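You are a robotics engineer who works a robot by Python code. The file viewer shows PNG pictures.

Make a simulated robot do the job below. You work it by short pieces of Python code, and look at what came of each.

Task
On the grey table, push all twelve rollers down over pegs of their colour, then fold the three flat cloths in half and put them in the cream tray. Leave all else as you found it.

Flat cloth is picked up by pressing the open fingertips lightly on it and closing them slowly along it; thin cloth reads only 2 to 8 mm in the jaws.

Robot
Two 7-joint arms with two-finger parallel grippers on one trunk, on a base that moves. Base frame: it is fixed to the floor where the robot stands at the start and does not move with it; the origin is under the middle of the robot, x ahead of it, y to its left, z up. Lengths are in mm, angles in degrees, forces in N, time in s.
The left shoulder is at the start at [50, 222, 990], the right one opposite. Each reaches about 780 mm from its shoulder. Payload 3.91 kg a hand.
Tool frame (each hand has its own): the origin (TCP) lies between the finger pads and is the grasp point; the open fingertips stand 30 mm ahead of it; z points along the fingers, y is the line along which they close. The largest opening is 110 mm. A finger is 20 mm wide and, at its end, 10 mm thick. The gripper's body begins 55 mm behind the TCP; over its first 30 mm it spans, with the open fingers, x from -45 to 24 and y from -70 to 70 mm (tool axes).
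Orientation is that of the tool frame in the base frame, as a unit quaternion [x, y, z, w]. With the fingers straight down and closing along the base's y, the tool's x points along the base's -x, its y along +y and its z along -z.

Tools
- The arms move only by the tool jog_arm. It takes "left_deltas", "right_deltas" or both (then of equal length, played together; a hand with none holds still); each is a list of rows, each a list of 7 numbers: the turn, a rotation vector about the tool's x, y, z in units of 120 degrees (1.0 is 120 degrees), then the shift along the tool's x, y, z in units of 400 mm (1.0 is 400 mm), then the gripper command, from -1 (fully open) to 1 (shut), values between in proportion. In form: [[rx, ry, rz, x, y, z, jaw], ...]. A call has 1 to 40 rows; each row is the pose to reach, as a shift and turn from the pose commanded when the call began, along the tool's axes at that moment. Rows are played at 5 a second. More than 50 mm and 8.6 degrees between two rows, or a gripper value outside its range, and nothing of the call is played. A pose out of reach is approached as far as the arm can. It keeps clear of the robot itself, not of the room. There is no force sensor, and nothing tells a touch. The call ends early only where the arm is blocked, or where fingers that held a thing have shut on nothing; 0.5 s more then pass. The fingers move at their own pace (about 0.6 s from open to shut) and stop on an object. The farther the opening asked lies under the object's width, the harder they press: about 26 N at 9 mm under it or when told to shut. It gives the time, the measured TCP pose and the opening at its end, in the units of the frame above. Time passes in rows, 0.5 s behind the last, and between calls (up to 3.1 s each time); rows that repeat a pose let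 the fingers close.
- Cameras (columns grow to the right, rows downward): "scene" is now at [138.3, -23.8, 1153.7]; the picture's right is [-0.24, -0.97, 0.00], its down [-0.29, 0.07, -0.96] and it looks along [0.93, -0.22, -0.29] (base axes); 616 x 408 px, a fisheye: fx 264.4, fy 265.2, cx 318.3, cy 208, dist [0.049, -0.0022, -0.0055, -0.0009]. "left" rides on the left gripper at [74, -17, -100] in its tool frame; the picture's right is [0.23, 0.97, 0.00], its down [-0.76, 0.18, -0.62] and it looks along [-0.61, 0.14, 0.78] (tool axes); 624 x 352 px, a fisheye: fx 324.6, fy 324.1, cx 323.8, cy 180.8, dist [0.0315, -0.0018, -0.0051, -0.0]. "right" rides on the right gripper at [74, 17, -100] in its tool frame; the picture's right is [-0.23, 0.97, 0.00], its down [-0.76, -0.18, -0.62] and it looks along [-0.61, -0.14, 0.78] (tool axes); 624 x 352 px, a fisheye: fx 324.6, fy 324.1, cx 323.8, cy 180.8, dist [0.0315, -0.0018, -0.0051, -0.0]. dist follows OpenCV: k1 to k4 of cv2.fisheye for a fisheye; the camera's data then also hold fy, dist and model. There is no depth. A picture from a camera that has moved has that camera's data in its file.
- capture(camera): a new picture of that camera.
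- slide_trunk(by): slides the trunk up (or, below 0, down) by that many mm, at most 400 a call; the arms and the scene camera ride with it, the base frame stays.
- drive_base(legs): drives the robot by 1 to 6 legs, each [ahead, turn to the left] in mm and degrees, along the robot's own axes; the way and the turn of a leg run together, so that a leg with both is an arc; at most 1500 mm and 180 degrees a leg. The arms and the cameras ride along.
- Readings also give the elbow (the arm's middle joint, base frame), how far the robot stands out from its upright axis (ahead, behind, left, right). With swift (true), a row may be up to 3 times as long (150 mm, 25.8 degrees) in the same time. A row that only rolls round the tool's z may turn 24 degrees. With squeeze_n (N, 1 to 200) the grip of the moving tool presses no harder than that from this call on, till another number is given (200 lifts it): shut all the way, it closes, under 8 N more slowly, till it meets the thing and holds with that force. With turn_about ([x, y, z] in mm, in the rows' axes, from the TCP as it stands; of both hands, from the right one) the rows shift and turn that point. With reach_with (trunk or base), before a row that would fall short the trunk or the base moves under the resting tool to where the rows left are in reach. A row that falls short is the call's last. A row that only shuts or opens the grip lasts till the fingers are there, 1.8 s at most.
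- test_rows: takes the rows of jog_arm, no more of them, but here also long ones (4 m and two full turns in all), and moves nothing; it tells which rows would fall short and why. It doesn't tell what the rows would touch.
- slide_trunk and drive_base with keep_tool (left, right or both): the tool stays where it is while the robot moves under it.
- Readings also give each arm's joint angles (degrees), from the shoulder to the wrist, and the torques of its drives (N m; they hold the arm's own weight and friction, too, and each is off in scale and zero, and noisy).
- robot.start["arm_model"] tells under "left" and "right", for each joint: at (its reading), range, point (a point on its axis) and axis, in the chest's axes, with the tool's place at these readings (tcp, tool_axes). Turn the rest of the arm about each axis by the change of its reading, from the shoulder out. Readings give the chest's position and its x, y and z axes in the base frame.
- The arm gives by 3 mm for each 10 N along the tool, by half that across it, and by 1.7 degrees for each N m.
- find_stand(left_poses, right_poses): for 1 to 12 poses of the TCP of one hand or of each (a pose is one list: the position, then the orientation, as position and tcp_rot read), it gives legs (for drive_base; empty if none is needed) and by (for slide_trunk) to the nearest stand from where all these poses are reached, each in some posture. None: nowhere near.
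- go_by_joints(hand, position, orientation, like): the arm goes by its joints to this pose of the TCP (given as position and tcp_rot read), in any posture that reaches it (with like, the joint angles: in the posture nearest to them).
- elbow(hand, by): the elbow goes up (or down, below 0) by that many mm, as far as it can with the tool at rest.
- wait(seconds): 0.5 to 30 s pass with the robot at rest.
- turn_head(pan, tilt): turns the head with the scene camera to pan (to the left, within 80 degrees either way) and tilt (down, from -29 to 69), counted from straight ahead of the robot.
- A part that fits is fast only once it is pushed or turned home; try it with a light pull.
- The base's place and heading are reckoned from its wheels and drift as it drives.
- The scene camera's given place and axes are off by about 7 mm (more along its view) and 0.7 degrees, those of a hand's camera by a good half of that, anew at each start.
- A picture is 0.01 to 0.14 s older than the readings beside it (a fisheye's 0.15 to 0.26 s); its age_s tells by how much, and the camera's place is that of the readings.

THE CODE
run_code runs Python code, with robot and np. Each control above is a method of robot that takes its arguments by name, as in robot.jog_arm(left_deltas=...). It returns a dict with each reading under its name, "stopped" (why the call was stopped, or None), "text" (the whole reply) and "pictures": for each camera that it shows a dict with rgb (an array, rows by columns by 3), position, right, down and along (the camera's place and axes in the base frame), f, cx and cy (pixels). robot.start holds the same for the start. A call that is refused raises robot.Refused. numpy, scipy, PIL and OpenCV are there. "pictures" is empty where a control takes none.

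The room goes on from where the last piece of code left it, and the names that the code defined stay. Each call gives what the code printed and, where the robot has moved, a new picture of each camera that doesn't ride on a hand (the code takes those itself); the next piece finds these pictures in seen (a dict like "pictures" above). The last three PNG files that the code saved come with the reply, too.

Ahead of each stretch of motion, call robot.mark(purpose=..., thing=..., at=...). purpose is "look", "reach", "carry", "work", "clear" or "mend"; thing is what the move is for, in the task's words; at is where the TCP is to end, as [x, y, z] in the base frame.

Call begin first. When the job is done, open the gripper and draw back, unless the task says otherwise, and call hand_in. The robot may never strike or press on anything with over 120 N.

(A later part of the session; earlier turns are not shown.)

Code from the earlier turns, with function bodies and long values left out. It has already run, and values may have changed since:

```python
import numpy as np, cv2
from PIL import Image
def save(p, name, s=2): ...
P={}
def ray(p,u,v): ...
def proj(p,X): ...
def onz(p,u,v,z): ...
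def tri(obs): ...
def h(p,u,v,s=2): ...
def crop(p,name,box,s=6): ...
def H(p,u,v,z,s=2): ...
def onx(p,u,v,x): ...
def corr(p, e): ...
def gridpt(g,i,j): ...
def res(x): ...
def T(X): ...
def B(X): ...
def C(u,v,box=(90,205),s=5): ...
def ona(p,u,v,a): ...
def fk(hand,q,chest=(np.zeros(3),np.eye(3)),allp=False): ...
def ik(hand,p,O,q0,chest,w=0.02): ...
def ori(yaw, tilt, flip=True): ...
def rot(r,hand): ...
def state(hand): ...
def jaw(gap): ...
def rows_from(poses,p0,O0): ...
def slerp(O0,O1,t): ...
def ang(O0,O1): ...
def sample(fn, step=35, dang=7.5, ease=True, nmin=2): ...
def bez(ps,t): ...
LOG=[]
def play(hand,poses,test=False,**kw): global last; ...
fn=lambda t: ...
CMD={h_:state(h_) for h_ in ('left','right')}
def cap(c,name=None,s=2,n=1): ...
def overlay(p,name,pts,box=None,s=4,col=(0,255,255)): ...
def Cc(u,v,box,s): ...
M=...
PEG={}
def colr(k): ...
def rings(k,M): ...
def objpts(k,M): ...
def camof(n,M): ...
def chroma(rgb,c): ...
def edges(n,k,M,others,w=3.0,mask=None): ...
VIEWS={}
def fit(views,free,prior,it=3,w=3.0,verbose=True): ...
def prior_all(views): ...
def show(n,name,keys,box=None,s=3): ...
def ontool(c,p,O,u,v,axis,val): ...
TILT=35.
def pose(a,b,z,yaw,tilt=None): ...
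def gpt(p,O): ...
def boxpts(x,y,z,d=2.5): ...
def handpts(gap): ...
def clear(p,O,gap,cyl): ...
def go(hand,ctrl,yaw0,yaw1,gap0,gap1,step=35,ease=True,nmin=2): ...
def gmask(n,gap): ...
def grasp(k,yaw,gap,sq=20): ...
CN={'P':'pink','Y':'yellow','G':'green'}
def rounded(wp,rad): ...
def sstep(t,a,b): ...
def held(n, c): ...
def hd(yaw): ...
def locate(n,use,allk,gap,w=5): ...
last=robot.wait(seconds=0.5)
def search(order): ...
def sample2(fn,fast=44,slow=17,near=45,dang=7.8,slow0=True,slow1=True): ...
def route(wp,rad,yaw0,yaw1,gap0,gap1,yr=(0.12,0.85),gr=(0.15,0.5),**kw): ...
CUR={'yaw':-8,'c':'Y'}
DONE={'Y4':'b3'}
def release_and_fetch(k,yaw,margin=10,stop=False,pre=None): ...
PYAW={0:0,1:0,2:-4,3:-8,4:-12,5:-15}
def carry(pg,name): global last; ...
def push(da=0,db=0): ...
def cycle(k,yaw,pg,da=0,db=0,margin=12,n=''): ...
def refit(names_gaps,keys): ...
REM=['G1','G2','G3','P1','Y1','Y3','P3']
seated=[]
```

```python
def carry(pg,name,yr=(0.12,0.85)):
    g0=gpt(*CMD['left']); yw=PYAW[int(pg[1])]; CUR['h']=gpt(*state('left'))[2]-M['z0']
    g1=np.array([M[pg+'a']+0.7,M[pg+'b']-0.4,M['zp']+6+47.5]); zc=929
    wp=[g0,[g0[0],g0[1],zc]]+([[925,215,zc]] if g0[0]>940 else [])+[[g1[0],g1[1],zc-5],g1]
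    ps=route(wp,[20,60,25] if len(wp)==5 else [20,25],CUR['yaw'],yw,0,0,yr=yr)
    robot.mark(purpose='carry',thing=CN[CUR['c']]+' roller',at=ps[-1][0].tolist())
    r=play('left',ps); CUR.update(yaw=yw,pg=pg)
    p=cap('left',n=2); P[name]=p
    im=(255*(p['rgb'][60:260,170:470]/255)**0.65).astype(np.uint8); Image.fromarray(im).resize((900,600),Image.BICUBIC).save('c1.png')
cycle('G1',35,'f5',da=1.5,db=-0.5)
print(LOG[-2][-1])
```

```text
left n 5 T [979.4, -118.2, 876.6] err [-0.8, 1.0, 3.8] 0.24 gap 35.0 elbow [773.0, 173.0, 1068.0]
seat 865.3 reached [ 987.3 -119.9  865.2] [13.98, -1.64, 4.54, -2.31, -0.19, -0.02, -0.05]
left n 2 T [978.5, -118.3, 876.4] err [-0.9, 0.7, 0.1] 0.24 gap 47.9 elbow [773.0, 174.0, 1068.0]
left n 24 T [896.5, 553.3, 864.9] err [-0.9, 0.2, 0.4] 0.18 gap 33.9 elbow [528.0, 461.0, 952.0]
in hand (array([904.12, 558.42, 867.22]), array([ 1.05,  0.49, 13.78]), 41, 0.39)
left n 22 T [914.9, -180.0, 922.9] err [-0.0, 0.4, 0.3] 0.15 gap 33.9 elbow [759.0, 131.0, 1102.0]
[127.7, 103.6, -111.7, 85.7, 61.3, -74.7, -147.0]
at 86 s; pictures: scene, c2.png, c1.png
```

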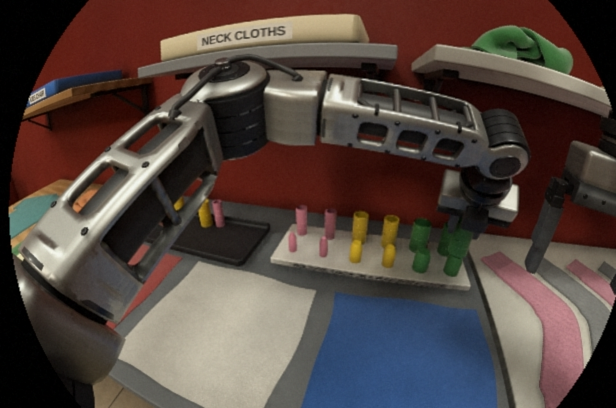

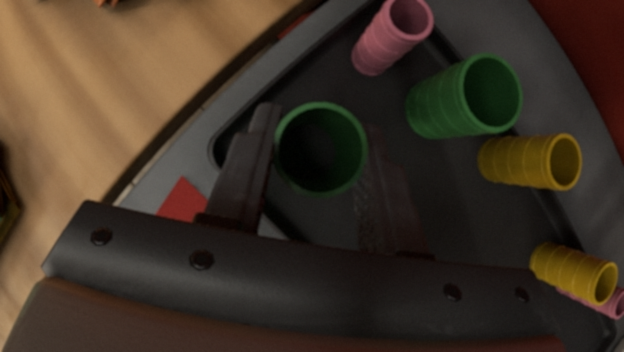

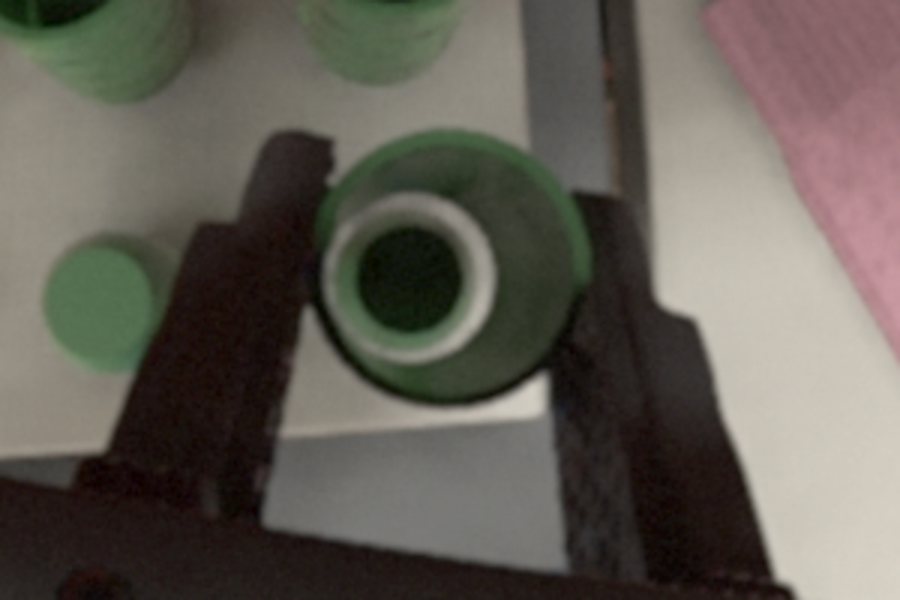

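```python
X=T(onz(camof('gG1',M),410,15,M['zr'])); print(X); M['P1a'],M['P1b']=X[:2]
REM=['G3','P1','Y1','Y3','P3']
refit([('gG1',34,REM),('gG2',35,REM+['G1']),('gY2',27,REM+['G1','G2']),('gP4',21,REM+['Y2','G2'])],REM)
show('gG1','c2.png',REM,(0,0,624,352),2)
search([('G3',0),('P3',0),('Y3',0),('Y1',0),('P1',0)])
print(); search([('Y1',0),('G3',0),('P1',0)])
chn=(np.array(last['chest position']),np.array(last['chest axes']).T)
for k,yw in [('G3',50),('G3',70),('P3',85),('P3',90),('P1',40)]:
  for z in (853,929):
    q1,e=ik('left',*pose(M[k+'a'],M[k+'b'],z,yw),np.array([120,80,-108,90,70,-75,-120.]),chn); _,_,ps=fk('left',q1,chn,True)
    print(k,yw,z,np.round(q1),round(e,1),'elbow',np.round(T(ps[3])),'wrist',np.round(T(ps[5])))
```

```text
[970.53 573.48 868.99]
[('gG1', 'G3', 165, 0.28), ('gG1', 'P1', 100, 0.23), ('gG1', 'Y1', 139, 0.45), ('gG1', 'Y3', 63, 0.45), ('gG1', 'P3', 35, 0.22), ('gG2', 'G3', 67, 0.36), ('gG2', 'Y1', 144, 0.34), ('gG2', 'Y3', 93, 0.47), ('gG2', 'P3', 59, 0.35), ('gG2', 'G1', 115, 0.59), ('gY2', 'G3', 48, 0.18), ('gY2', 'P1', 12, 0.18), ('gY2', 'Y1', 53, 0.26), ('gY2', 'Y3', 115, 0.25), ('gY2', 'P3', 97, 0.28), ('gY2', 'G1', 74, 0.57), ('gY2', 'G2', 108, 0.61), ('gP4', 'G3', 33, 0.27), ('gP4', 'Y1', 36, 0.22), ('gP4', 'Y3', 105, 0.39), ('gP4', 'P3', 102, 0.35), ('gP4', 'Y2', 150, 0.31), ('gP4', 'G2', 46, 0.34)]
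{'G3': (977.5, 526.7, 0.1, 0.0), 'P1': (969.5, 575.8, np.float64(-1.0), np.float64(2.3)), 'Y1': (991.7, 470.6, 0.0, -0.1), 'Y3': (979.0, 376.0, 0.0, -0.2), 'P3': (986.2, 338.5, 0.0, -0.3)}
G3 [(-10, -2.5), (0, -0.4), (10, 0.3), (20, 2.0), (30, 2.0), (40, -0.6), (50, -0.6), (60, 2.7), (70, 7.7), (80, 11.8), (90, 15.3)]
P3 [(-10, -10.4), (0, -7.6), (10, -5.5), (20, -3.4), (30, -5.0), (40, -7.6), (50, -7.4), (60, -3.5), (70, 0.4), (80, 3.4), (90, 6.9)]
Y3 [(-10, 45.8), (0, 46.1), (10, 47.4), (20, 46.2), (30, 46.5), (40, 48.5), (50, 51.8), (60, 56.2), (70, 60.8), (80, 64.5), (90, 62.5)]
Y1 [(-10, 34.8), (0, 45.9), (10, 56.3), (20, 61.7), (30, 62.9), (40, 61.8), (50, 62.2), (60, 64.1), (70, 67.3), (80, 71.6), (90, 76.3)]
P1 [(-10, 1000000000.0), (0, 1000000000.0), (10, 1000000000.0), (20, 1000000000.0), (30, 1000000000.0), (40, 1000000000.0), (50, 1000000000.0), (60, 1000000000.0), (70, 1000000000.0), (80, 1000000000.0), (90, 1000000000.0)]

Y1 [(-10, -0.2), (0, 3.1), (10, 4.7), (20, 5.0), (30, 7.1), (40, 5.4), (50, 5.5), (60, 8.0), (70, 12.2), (80, 16.9), (90, 20.6)]
G3 [(-10, -2.5), (0, -0.4), (10, 0.3), (20, 2.0), (30, 2.0), (40, 1.2), (50, 4.4), (60, 9.7), (70, 14.6), (80, 18.8), (90, 23.6)]
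P1 [(-10, 1000000000.0), (0, 1000000000.0), (10, 1000000000.0), (20, 1000000000.0), (30, 1000000000.0), (40, 1000000000.0), (50, 1000000000.0), (60, 1000000000.0), (70, 1000000000.0), (80, 1000000000.0), (90, 1000000000.0)]
G3 50 853 [ 115.   83. -113.   72.   63.  -72. -122.] 0.0 elbow [ 614.  437. 1007.] wrist [ 902.  437. 1020.]
G3 50 929 [ 123.   80. -109.   68.   63.  -83. -129.] 0.0 elbow [ 623.  431. 1024.] wrist [ 902.  437. 1096.]
G3 70 853 [ 112.   75. -115.   64.   63.  -81. -103.] 0.0 elbow [ 649.  416. 1019.] wrist [ 937.  417. 1020.]
G3 70 929 [ 121.   72. -112.   60.   61.  -89. -110.] 0.0 elbow [ 654.  409. 1041.] wrist [ 937.  417. 1096.]
P3 85 853 [ 108.   56. -113.   73.   70. -100.  -66.] 0.0 elbow [ 717.  349. 1040.] wrist [ 976.  222. 1020.]
P3 85 929 [ 116.   54. -112.   69.   71. -107.  -73.] 0.0 elbow [ 715.  342. 1067.] wrist [ 976.  222. 1096.]
P3 90 853 [ 107.   54. -113.   69.   72. -102.  -64.] 0.0 elbow [ 724.  340. 1040.] wrist [ 986.  221. 1020.]
P3 90 929 [ 115.   52. -112.   65.   72. -109.  -70.] 0.0 elbow [ 721.  333. 1068.] wrist [ 986.  221. 1096.]
P1 40 853 [ 116.   87. -112.   64.   70.  -65. -143.] 0.0 elbow [597. 444. 999.] wrist [ 880.  501. 1020.]
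P1 40 929 [ 124.   83. -107.   60.   67.  -76. -149.] 0.0 elbow [ 610.  438. 1016.] wrist [ 880.  500. 1096.]
at 86 s; pictures: c2.png
```

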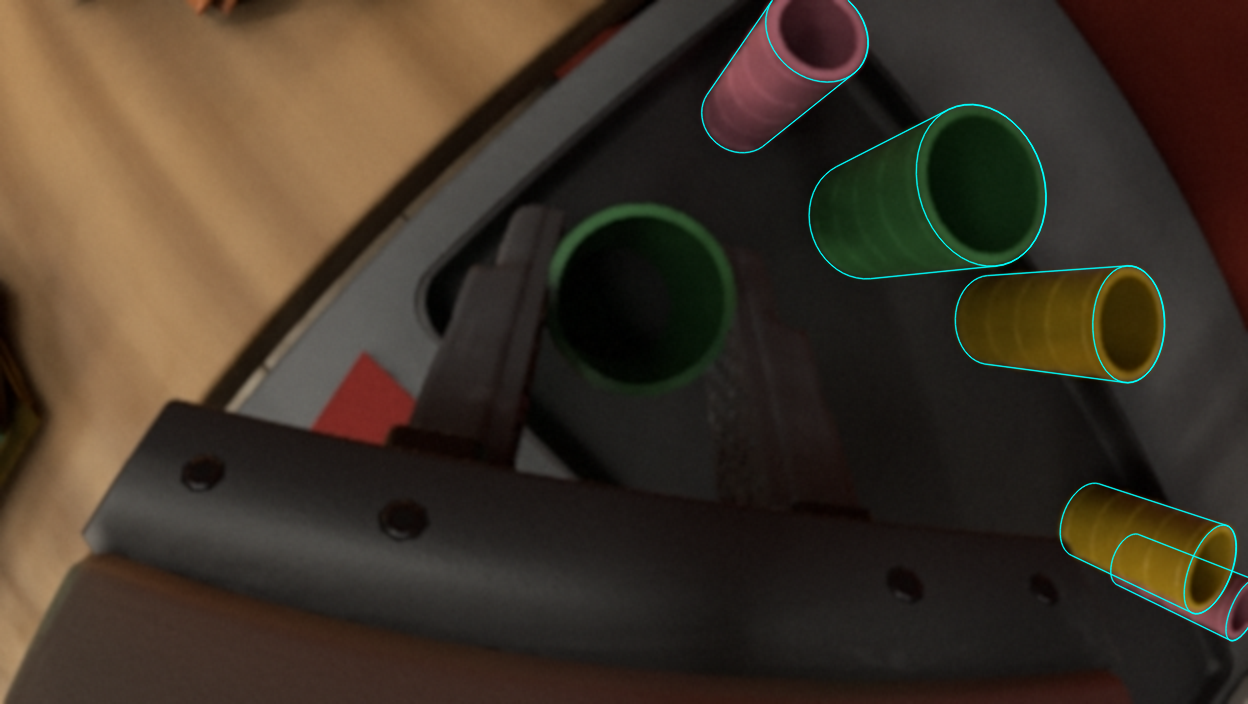

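```python
c4=camof('s4',M)
crop(P['s4'],'c1.png',(130,40,250,130),9); crop(P['s4'],'c2.png',(340,30,470,130),8)
def onb(p,u,v,b):
    o,d=ray(p,u,v); o=T(o); d=T(d); return o+d*(b-o[1])/d[1]
print('wall',T(onz(c4,*h(c4,920,461)[1:],802)),T(onz(c4,*h(c4,700,440)[1:],802)),T(onz(c4,*h(c4,500,408)[1:],802)))
for a in (1090,1105): print(ona(c4,*h(c4,451,220)[1:],a),ona(c4,*h(c4,741,226)[1:],a))
for b in (360,370):print([np.round(onb(c4,*h(c4,*uv)[1:],b)) for uv in [(351,150),(352,157),(385,159),(445,210)]])
print([np.round(ona(c4,*h(c4,*uv)[1:],880)) for uv in [(794,88),(794,115),(276,134),(277,153)]])
```

```text
wall [1111.82 -248.03  802.  ] [1097.26   36.59  802.  ] [1115.27  322.    802.  ]
[1090.    353.09 1066.39] [1090.      6.85 1066.07]
[1105.    362.9  1064.74] [1105.      7.54 1064.42]
[array([ 932.,  360., 1158.]), array([ 932.,  360., 1151.]), array([ 982.,  360., 1146.]), array([1089.,  360., 1079.])]
[array([ 942.,  370., 1158.]), array([ 943.,  370., 1151.]), array([ 995.,  370., 1147.]), array([1104.,  370., 1078.])]
[array([ 880.,  -32., 1182.]), array([ 880.,  -33., 1164.]), array([ 880.,  408., 1183.]), array([ 880.,  409., 1165.])]
at 86 s; pictures: c1.png, c2.png
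```

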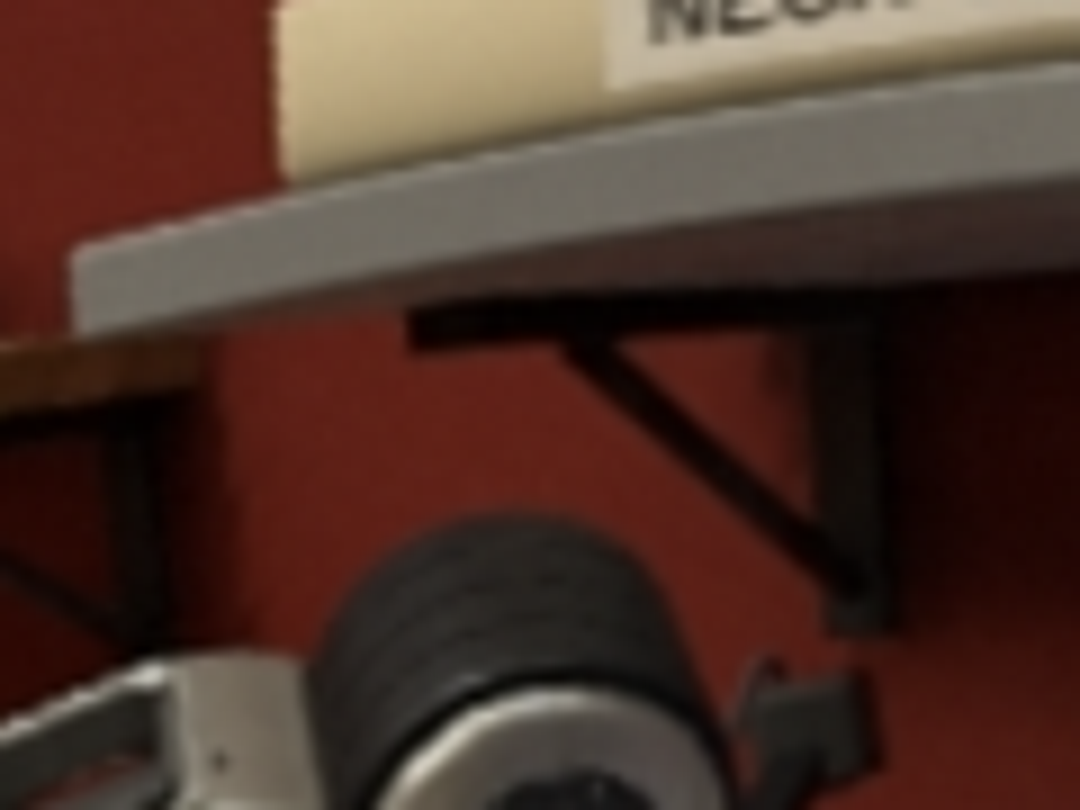

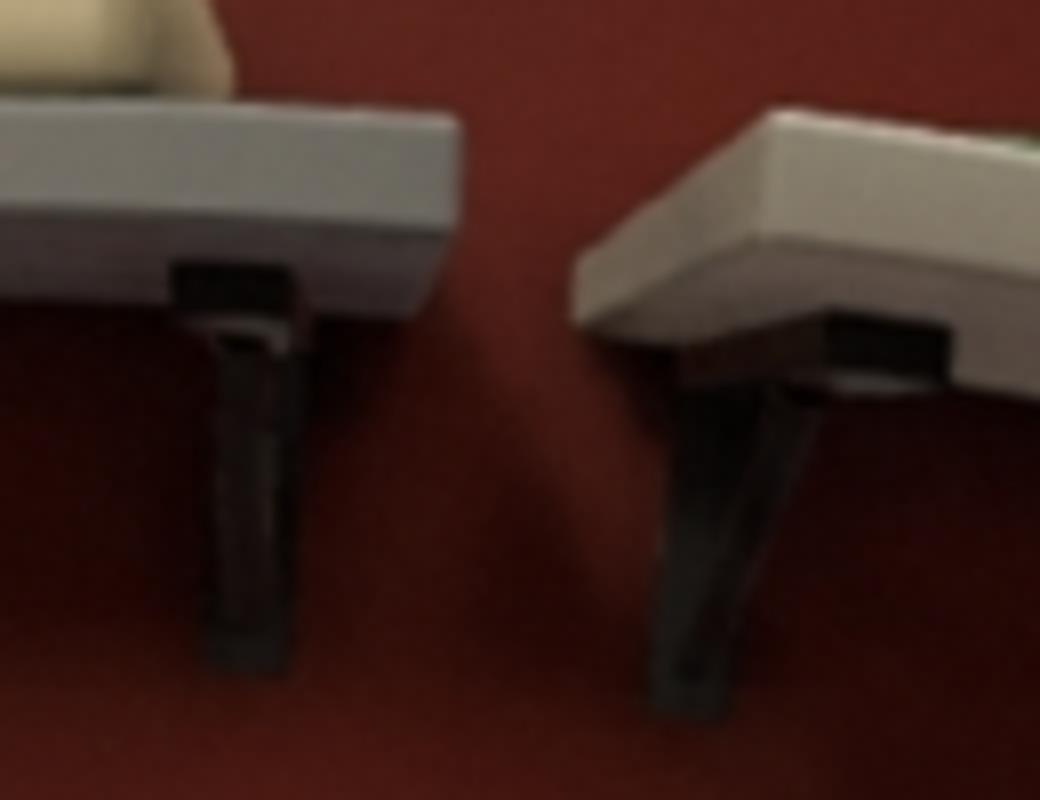

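```python
cycle('G3',68,'f4',margin=10.5)
print(LOG[-2][-1])
```

```text
left n 5 T [914.2, -179.9, 878.5] err [-1.5, 0.8, 5.5] 0.36 gap 33.9 elbow [767.0, 130.0, 1081.0]
seat 865.5 reached [ 922.  -182.   867.1] [10.76, -0.85, 3.17, -2.49, 0.02, 0.02, -0.02]
NOT SEATED
[113.1, 11.0, -104.4, 83.2, 80.0, -72.5, -104.2]
at 87 s; pictures: scene, lx.png
```

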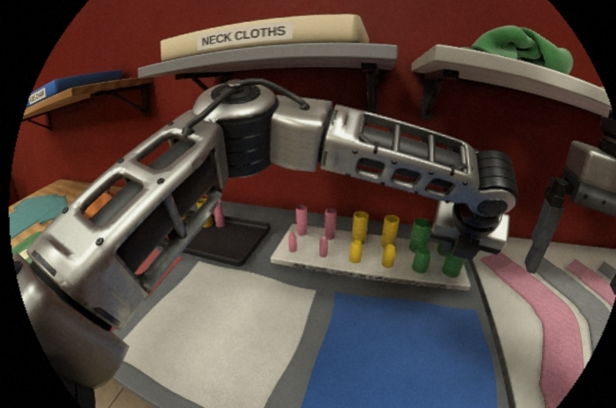

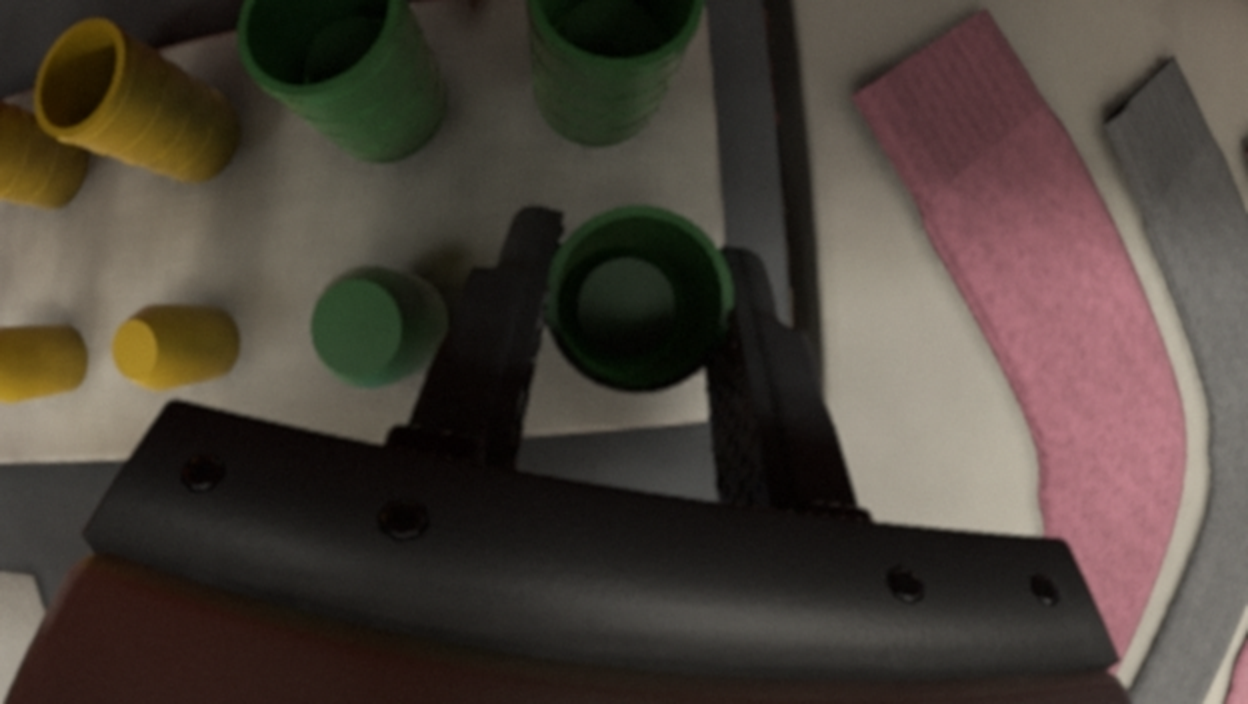

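```python
g=gpt(*CMD['left']); yw=CUR['yaw']
r=play('left',[(*pose(*(g+d*(0.2*hd(yw)-[0,0,1])),yw),0) for d in (4,8)]); print(gpt(*state('left')),r['left_joint torques'])
cap('left','lx',n=2); use=['f4','f3','f2']
print(locate('lx',use,use,34)); print(held('lx','G'),held('gG1','G'),held('gG2','G'))
```

```text
left n 2 T [914.2, -180.2, 877.9] err [-3.0, 0.9, 12.9] 0.91 gap 34.2 elbow [767.0, 129.0, 1080.0]
[ 922.15 -182.3   866.56] [4.23, -1.43, -0.3, -0.56, 1.03, 0.23, 0.06]
(array([ 1.1 , -0.5 ,  0.35]), [-0.03, -0.12, -0.29, 0.46, -1.11, -0.36])
(array([ 923.91, -183.1 ,  878.8 ]), array([ 1.76, -0.8 , 12.24]), 28, 0.52) (array([903.39, 560.32, 867.72]), array([ 0.32,  2.39, 14.27]), 41, 0.39) (array([893.36, 496.33, 868.73]), array([-1.  ,  1.71, 15.48]), 41, 0.26)
at 88 s; pictures: scene, lx.png
```

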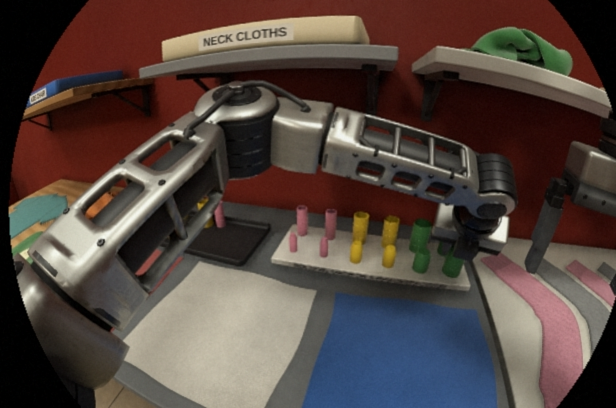

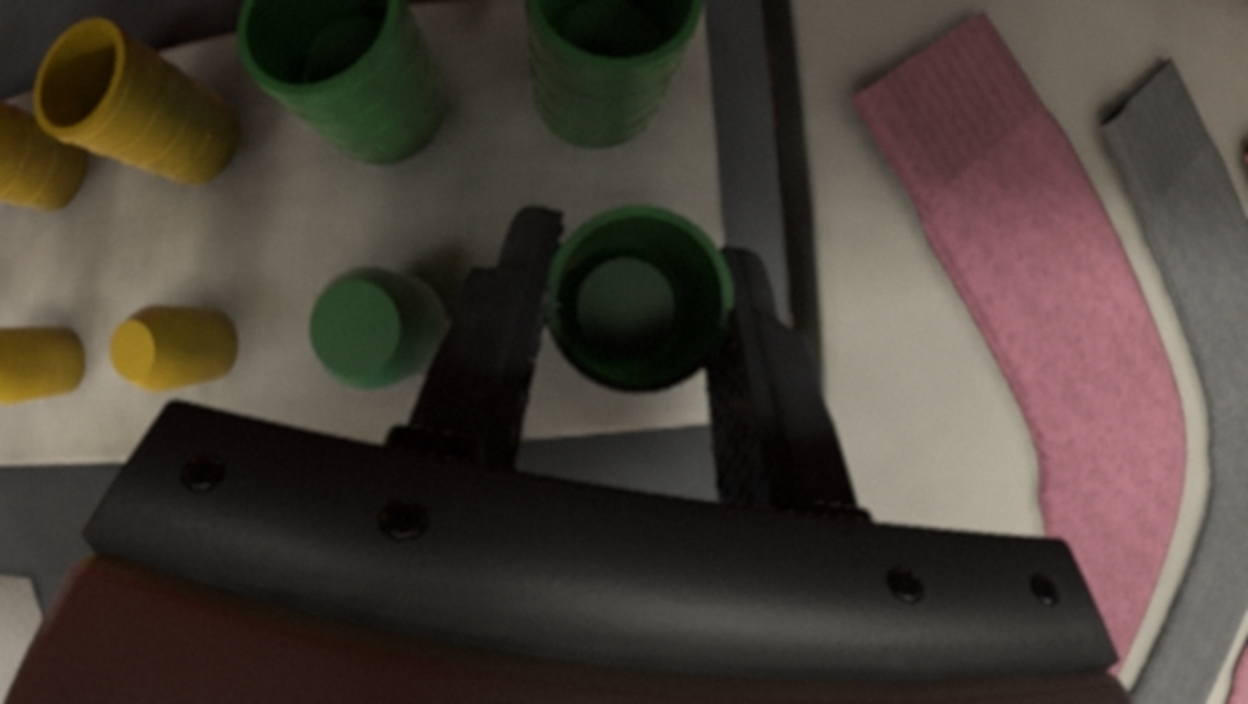

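```python
DONE['G1']='f5'
def fetch(k,yaw,pg,gs,margin=12,yr=(0.12,0.85)):
    r=release_and_fetch(k,yaw,margin,pre=gs)
    P['g'+k]=cap('left',n=2); hh=held('g'+k,k[0]); print('in hand',hh,r['left_joint angles']); save(P['g'+k],'c2.png',1)
    if abs(r['left_finger_gap']-(2*M['rr'+k[0]]-2.4))>2 or np.abs(hh[1][:2]).max()>2.8: print('CHECK GRASP'); save(P['g'+k],'c2.png',2); return
    carry(pg,'h'+k,yr)
fetch('G3',68,'f4',np.array([922.7,-182.5,866.6]),10.5)
```

```text
left n 2 T [914.6, -179.6, 878.4] err [-0.4, 0.8, 0.3] 0.15 gap 47.9 elbow [765.0, 129.0, 1085.0]
left n 25 T [973.9, 520.3, 865.2] err [-0.6, 1.1, 0.7] 0.3 gap 35.3 elbow [644.0, 419.0, 1023.0]
in hand (array([976.49, 525.74, 867.44]), array([-0.49, -2.08, 13.68]), 41, 0.29) [117.2, 75.3, -120.6, 65.6, 63.8, -78.7, -104.4]
left n 21 T [914.6, -118.2, 922.7] err [-0.4, 0.4, 0.1] 0.11 gap 35.3 elbow [759.0, 188.0, 1104.0]
at 99 s; pictures: scene, c2.png, c1.png
```

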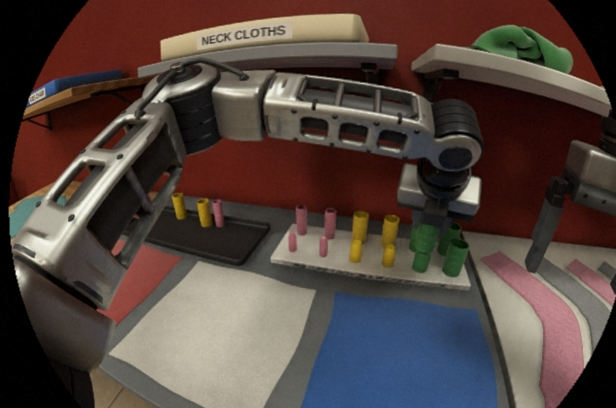

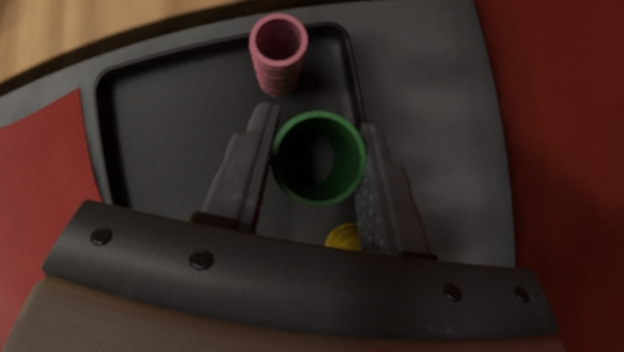

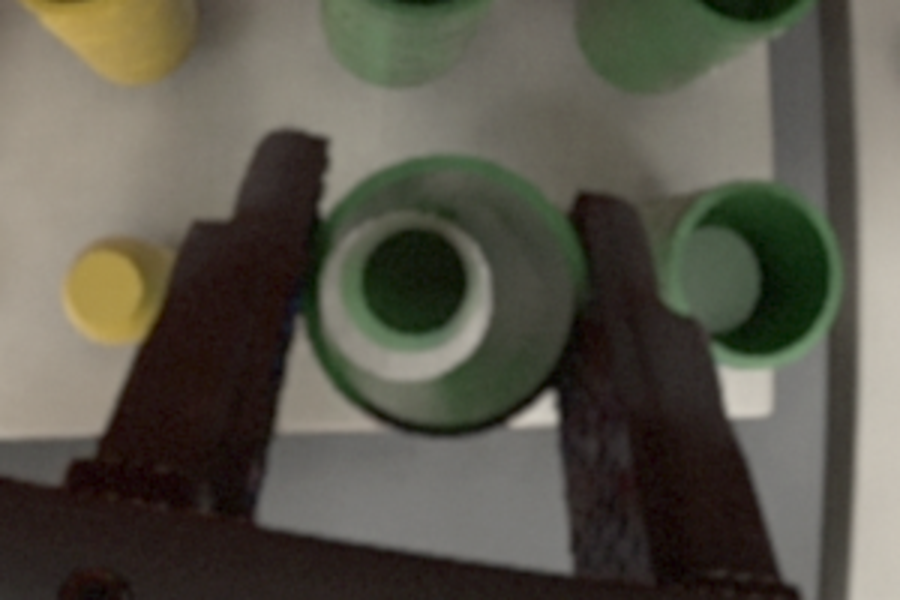

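```python
def cycle(k,yaw,pg,da=0,db=0,margin=12,yr=(0.12,0.85)):
    ok,gs=push(da,db)
    if not ok: print('NOT SEATED'); cap('left','lx',n=2); return
    fetch(k,yaw,pg,gs,margin,yr)
M['Y1b']-=1.2; M['P1b']-=1.8
cycle('Y1',25,'f3',da=2.7,db=-1.0)
```

```text
left n 5 T [917.5, -119.1, 877.2] err [-1.0, 0.7, 3.9] 0.26 gap 35.3 elbow [767.0, 184.0, 1086.0]
seat 865.8 reached [ 925.5 -120.8  865.8] [12.05, -2.7, 3.78, -1.79, 0.01, -0.02, 0.05]
left n 2 T [917.3, -119.1, 876.8] err [-0.4, 0.5, -0.1] 0.26 gap 48.2 elbow [767.0, 184.0, 1086.0]
left n 22 T [983.8, 466.5, 865.1] err [-0.6, 0.5, 0.6] 0.31 gap 28.3 elbow [598.0, 444.0, 999.0]
in hand (array([991.27, 469.79, 866.74]), array([ 0.23, -0.16, 13.11]), 45, 0.4) [116.4, 86.5, -112.4, 80.2, 70.0, -65.7, -142.2]
left n 17 T [914.4, -57.0, 922.7] err [-0.6, 0.1, 0.1] 0.32 gap 27.7 elbow [751.0, 240.0, 1105.0]
at 110 s; pictures: scene, c2.png, c1.png
```

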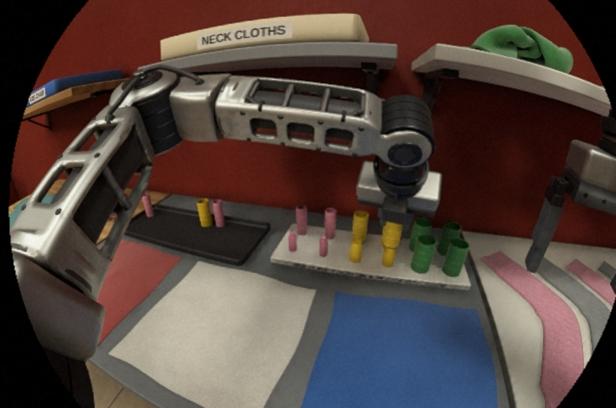

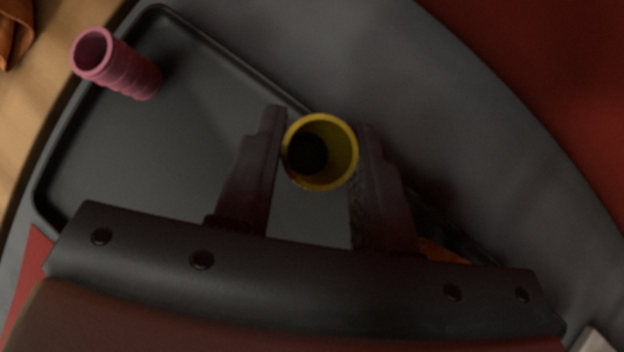

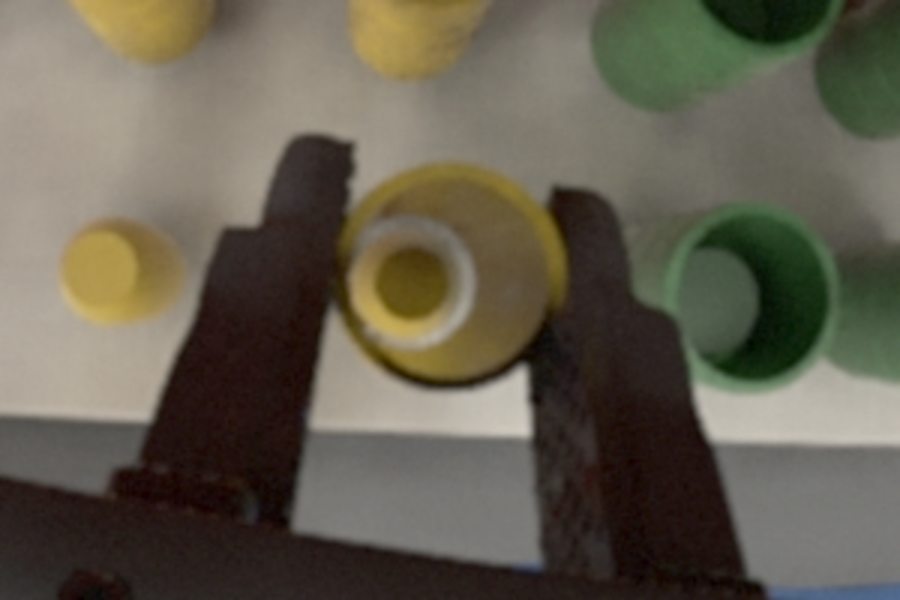

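```python
cyl={o:(M[o+'a'],M[o+'b'],M['rr'+o[0]],M['zr']) for o in ('P3','P1')}
for mg in (10,16,22):
    print(mg,[(yw,clear(*pose(M['Y3a'],M['Y3b'],853,yw),30+mg,cyl)[0]) for yw in (60,70,75,80,85,90)])
for yw in (70,80):
  for z in (853,929):
    q1,e=ik('left',*pose(M['Y3a'],M['Y3b'],z,yw),np.array([120,80,-108,90,70,-75,-120.]),chn); _,_,ps=fk('left',q1,chn,True)
    print(yw,z,np.round(q1),round(e,1),'elbow',np.round(T(ps[3])),'wrist',np.round(T(ps[5])))
```

```text
10 [(60, -3.4), (70, -1.3), (75, 0.7), (80, 1.9), (85, 4.3), (90, 6.7)]
16 [(60, -3.4), (70, -0.8), (75, 1.0), (80, 3.5), (85, 6.0), (90, 8.8)]
22 [(60, -3.4), (70, 0.5), (75, 2.5), (80, 5.4), (85, 8.2), (90, 11.1)]
70 853 [ 112.   67. -114.   83.   64.  -93.  -80.] 0.0 elbow [ 679.  391. 1032.] wrist [ 939.  266. 1020.]
70 929 [ 119.   65. -112.   79.   66. -101.  -87.] 0.0 elbow [ 679.  385. 1055.] wrist [ 939.  266. 1096.]
80 853 [ 110.   63. -114.   77.   67.  -97.  -73.] 0.0 elbow [ 694.  376. 1036.] wrist [ 959.  261. 1020.]
80 929 [ 118.   60. -112.   73.   67. -104.  -80.] 0.0 elbow [ 694.  370. 1060.] wrist [ 959.  261. 1096.]
at 110 s; pictures: none, as the robot has not moved
```

```python
cycle('Y3',85,'f2',margin=20)
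```

```text
left n 5 T [914.6, -56.6, 876.8] err [-1.3, 0.5, 3.6] 0.42 gap 27.7 elbow [758.0, 237.0, 1089.0]
seat 865.7 reached [922.6 -57.7 865.4] [11.12, -2.2, 4.2, -1.23, -0.12, 0.26, -0.03]
left n 2 T [914.7, -56.6, 876.6] err [-0.4, 0.4, 0.1] 0.31 gap 40.6 elbow [758.0, 238.0, 1088.0]
left n 22 T [977.9, 368.7, 865.2] err [-0.4, 0.7, 0.7] 0.23 gap 28.3 elbow [700.0, 365.0, 1050.0]
in hand (array([978.82, 376.35, 866.78]), array([ 0.22, -0.32, 13.07]), 48, 0.32) [115.0, 59.3, -122.9, 73.6, 72.5, -95.6, -69.4]
left n 19 T [914.6, 4.9, 923.1] err [-0.6, 0.4, 0.5] 0.19 gap 27.7 elbow [730.0, 290.0, 1108.0]
at 122 s; pictures: scene, c2.png, c1.png
```

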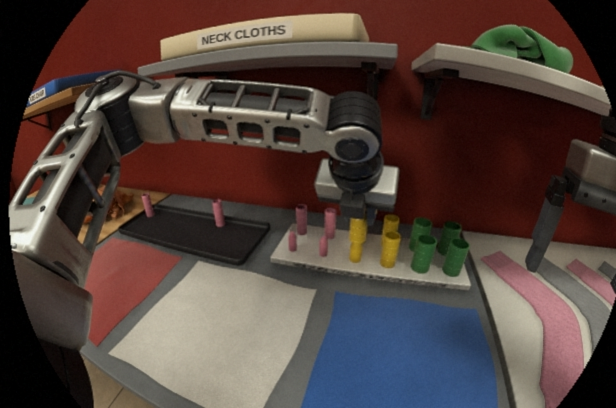

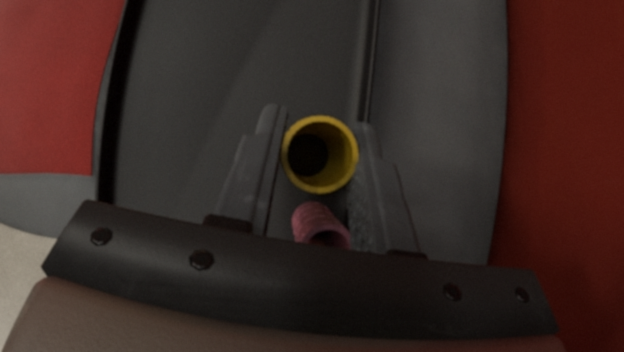

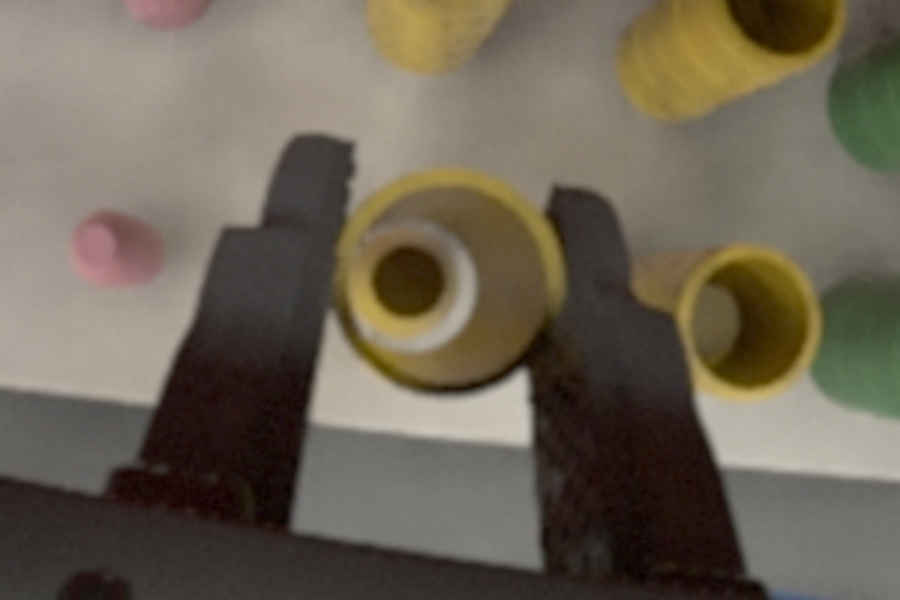

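```python
cycle('P3',10,'f1',da=0.8,db=0.3,margin=14)
```

```text
left n 5 T [915.6, 5.6, 877.2] err [-1.1, 0.9, 3.9] 0.35 gap 28.0 elbow [739.0, 289.0, 1088.0]
seat 865.8 reached [923.7   5.  865.8] [8.44, -4.14, 3.57, -2.56, -0.14, 0.14, 0.01]
left n 2 T [915.7, 5.5, 876.9] err [-0.2, 0.7, -0.0] 0.24 gap 40.9 elbow [740.0, 288.0, 1088.0]
left n 16 T [977.6, 338.3, 864.8] err [-0.7, 1.2, 0.3] 0.18 gap 21.3 elbow [608.0, 439.0, 1009.0]
in hand (array([985.74, 339.58, 867.28]), array([ 0.26, -0.1 , 13.95]), 43, 0.6) [123.7, 83.9, -121.0, 97.8, 70.7, -65.2, -137.0]
left n 12 T [914.2, 66.3, 922.7] err [-1.1, 0.2, 0.1] 0.28 gap 21.3 elbow [707.0, 338.0, 1094.0]
at 131 s; pictures: scene, c2.png, c1.png
```

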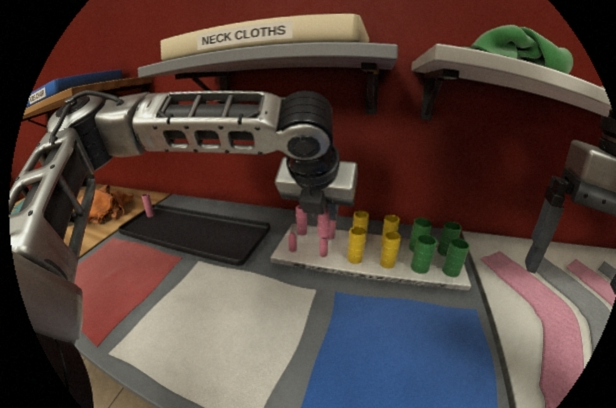

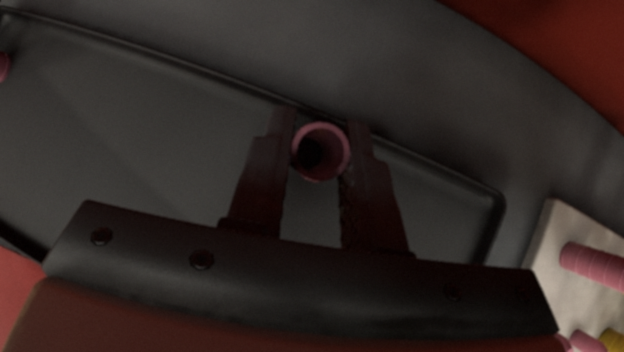

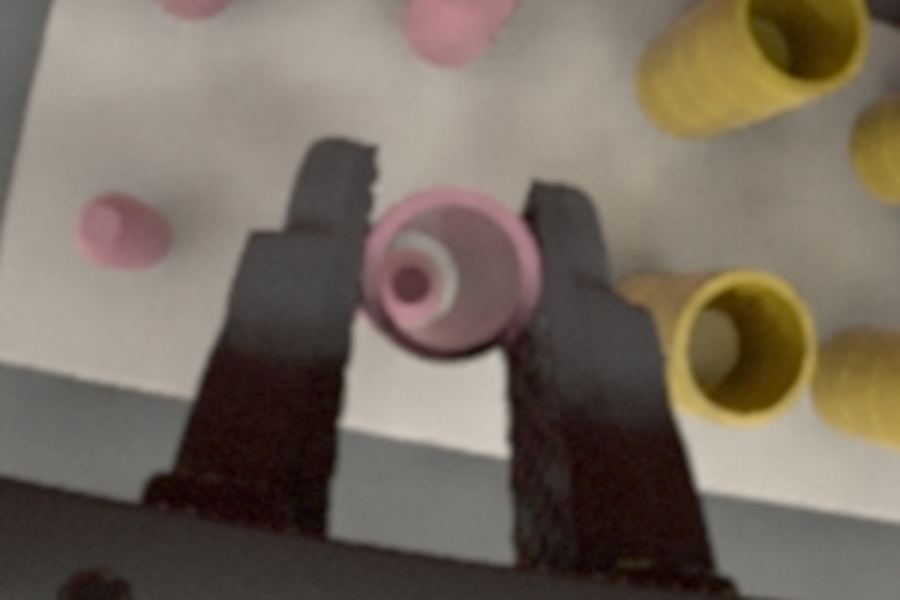

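```python
cycle('P1',40,'f0',da=-0.3,margin=16)
```

```text
left n 5 T [915.0, 66.7, 876.5] err [-0.9, 0.6, 3.6] 0.37 gap 21.3 elbow [714.0, 337.0, 1079.0]
seat 865.4 reached [923.1  66.7 865.1] [9.21, -6.21, 4.03, -1.09, -0.21, 0.15, 0.06]
left n 2 T [915.1, 66.6, 876.5] err [0.0, 0.5, 0.3] 0.29 gap 34.2 elbow [714.0, 337.0, 1079.0]
left n 20 T [962.7, 569.3, 865.0] err [-0.7, 0.5, 0.5] 0.24 gap 21.3 elbow [596.0, 445.0, 1000.0]
in hand (array([969.15, 574.61, 867.48]), array([ 0.32,  0.1 , 13.93]), 48, 0.93) [122.0, 87.0, -118.3, 65.2, 69.5, -64.8, -142.8]
left n 15 T [914.9, 128.8, 922.6] err [-0.6, 0.7, -0.0] 0.29 gap 21.3 elbow [672.0, 386.0, 1074.0]
at 142 s; pictures: scene, c2.png, c1.png
```

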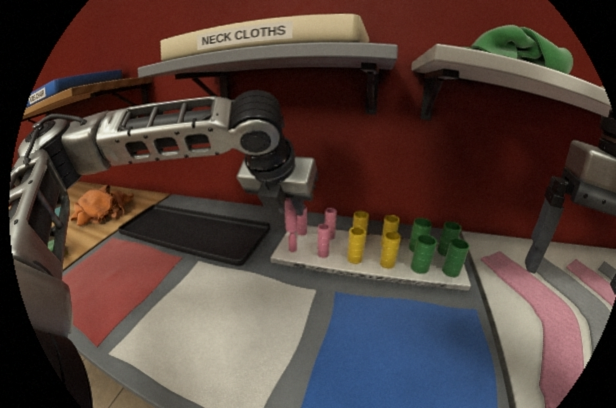

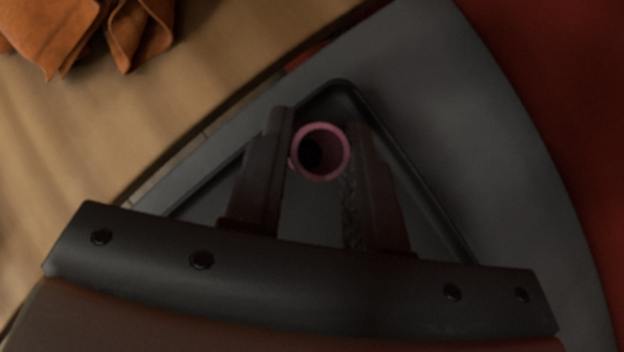

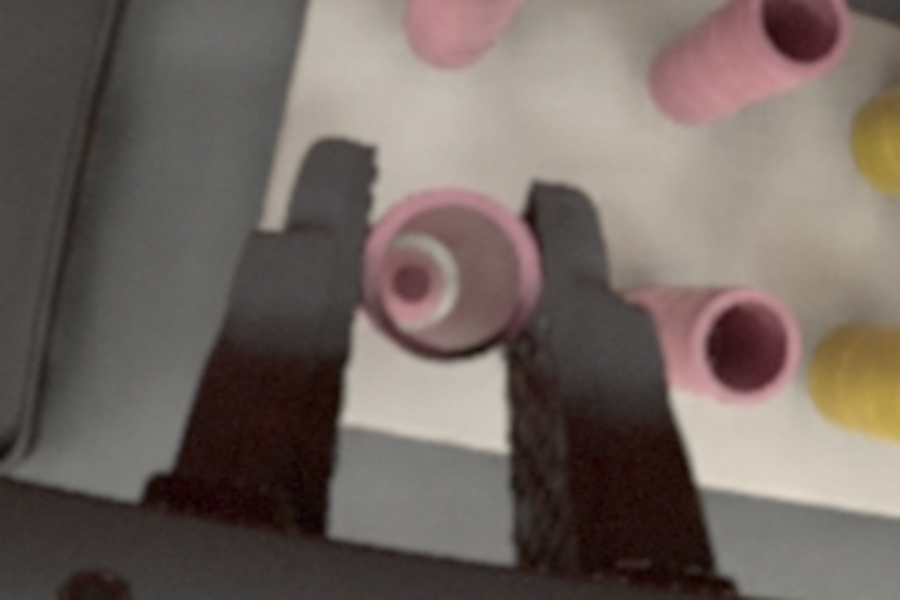

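```python
ok,gs=push()
if ok:
    ps=[(*pose(*gs,0),0),(*pose(*gs,0),36)]
    robot.mark(purpose='clear',thing='pink roller',at=pose(700,90,900,90,0)[0].tolist())
    play('left',ps,squeeze_n=200)
    cv=rounded([gs,[gs[0],gs[1],922],[700,90,915]],[30])
    def fn(t):
        p,O=pose(*cv(t),90*sstep(t,0.2,1.0),TILT*(1-sstep(t,0.45,1.0))); return p,O,36+14*sstep(t,0.3,0.7)
    ps=sample2(fn,slow1=False); print(play('left',ps,test=True))
    r=play('left',ps); print(r['left_joint angles'])
    cap('scene','s5',n=6); crop(P['s5'],'c2.png',(265,190,485,295),6)
print(DONE)
```

```text
left n 5 T [915.2, 128.5, 876.9] err [-1.0, 0.3, 3.8] 0.32 gap 21.3 elbow [678.0, 386.0, 1058.0]
seat 865.6 reached [923.3 128.4 865.5] [6.89, -6.98, 3.82, -2.03, -0.06, 0.08, 0.04]
left n 2 T [914.9, 128.9, 876.5] err [-0.6, 0.8, -0.1] 0.17 gap 36.4 elbow [677.0, 386.0, 1058.0]
every row is in reach
left n 17 T [698.9, 90.8, 928.9] err [-1.1, 0.8, -0.1] 0.26 gap 50.4 elbow [665.0, 377.0, 1105.0]
[136.3, 60.3, -108.4, 135.2, 121.0, -90.8, -3.3]
{'Y4': 'b3', 'G4': 'b5', 'P2': 'b1', 'P4': 'b0', 'Y2': 'b2', 'G2': 'b4', 'G1': 'f5', 'G3': 'f4', 'Y1': 'f3', 'Y3': 'f2', 'P3': 'f1', 'P1': 'f0'}
at 148 s; pictures: scene, s5.png, c2.png
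```

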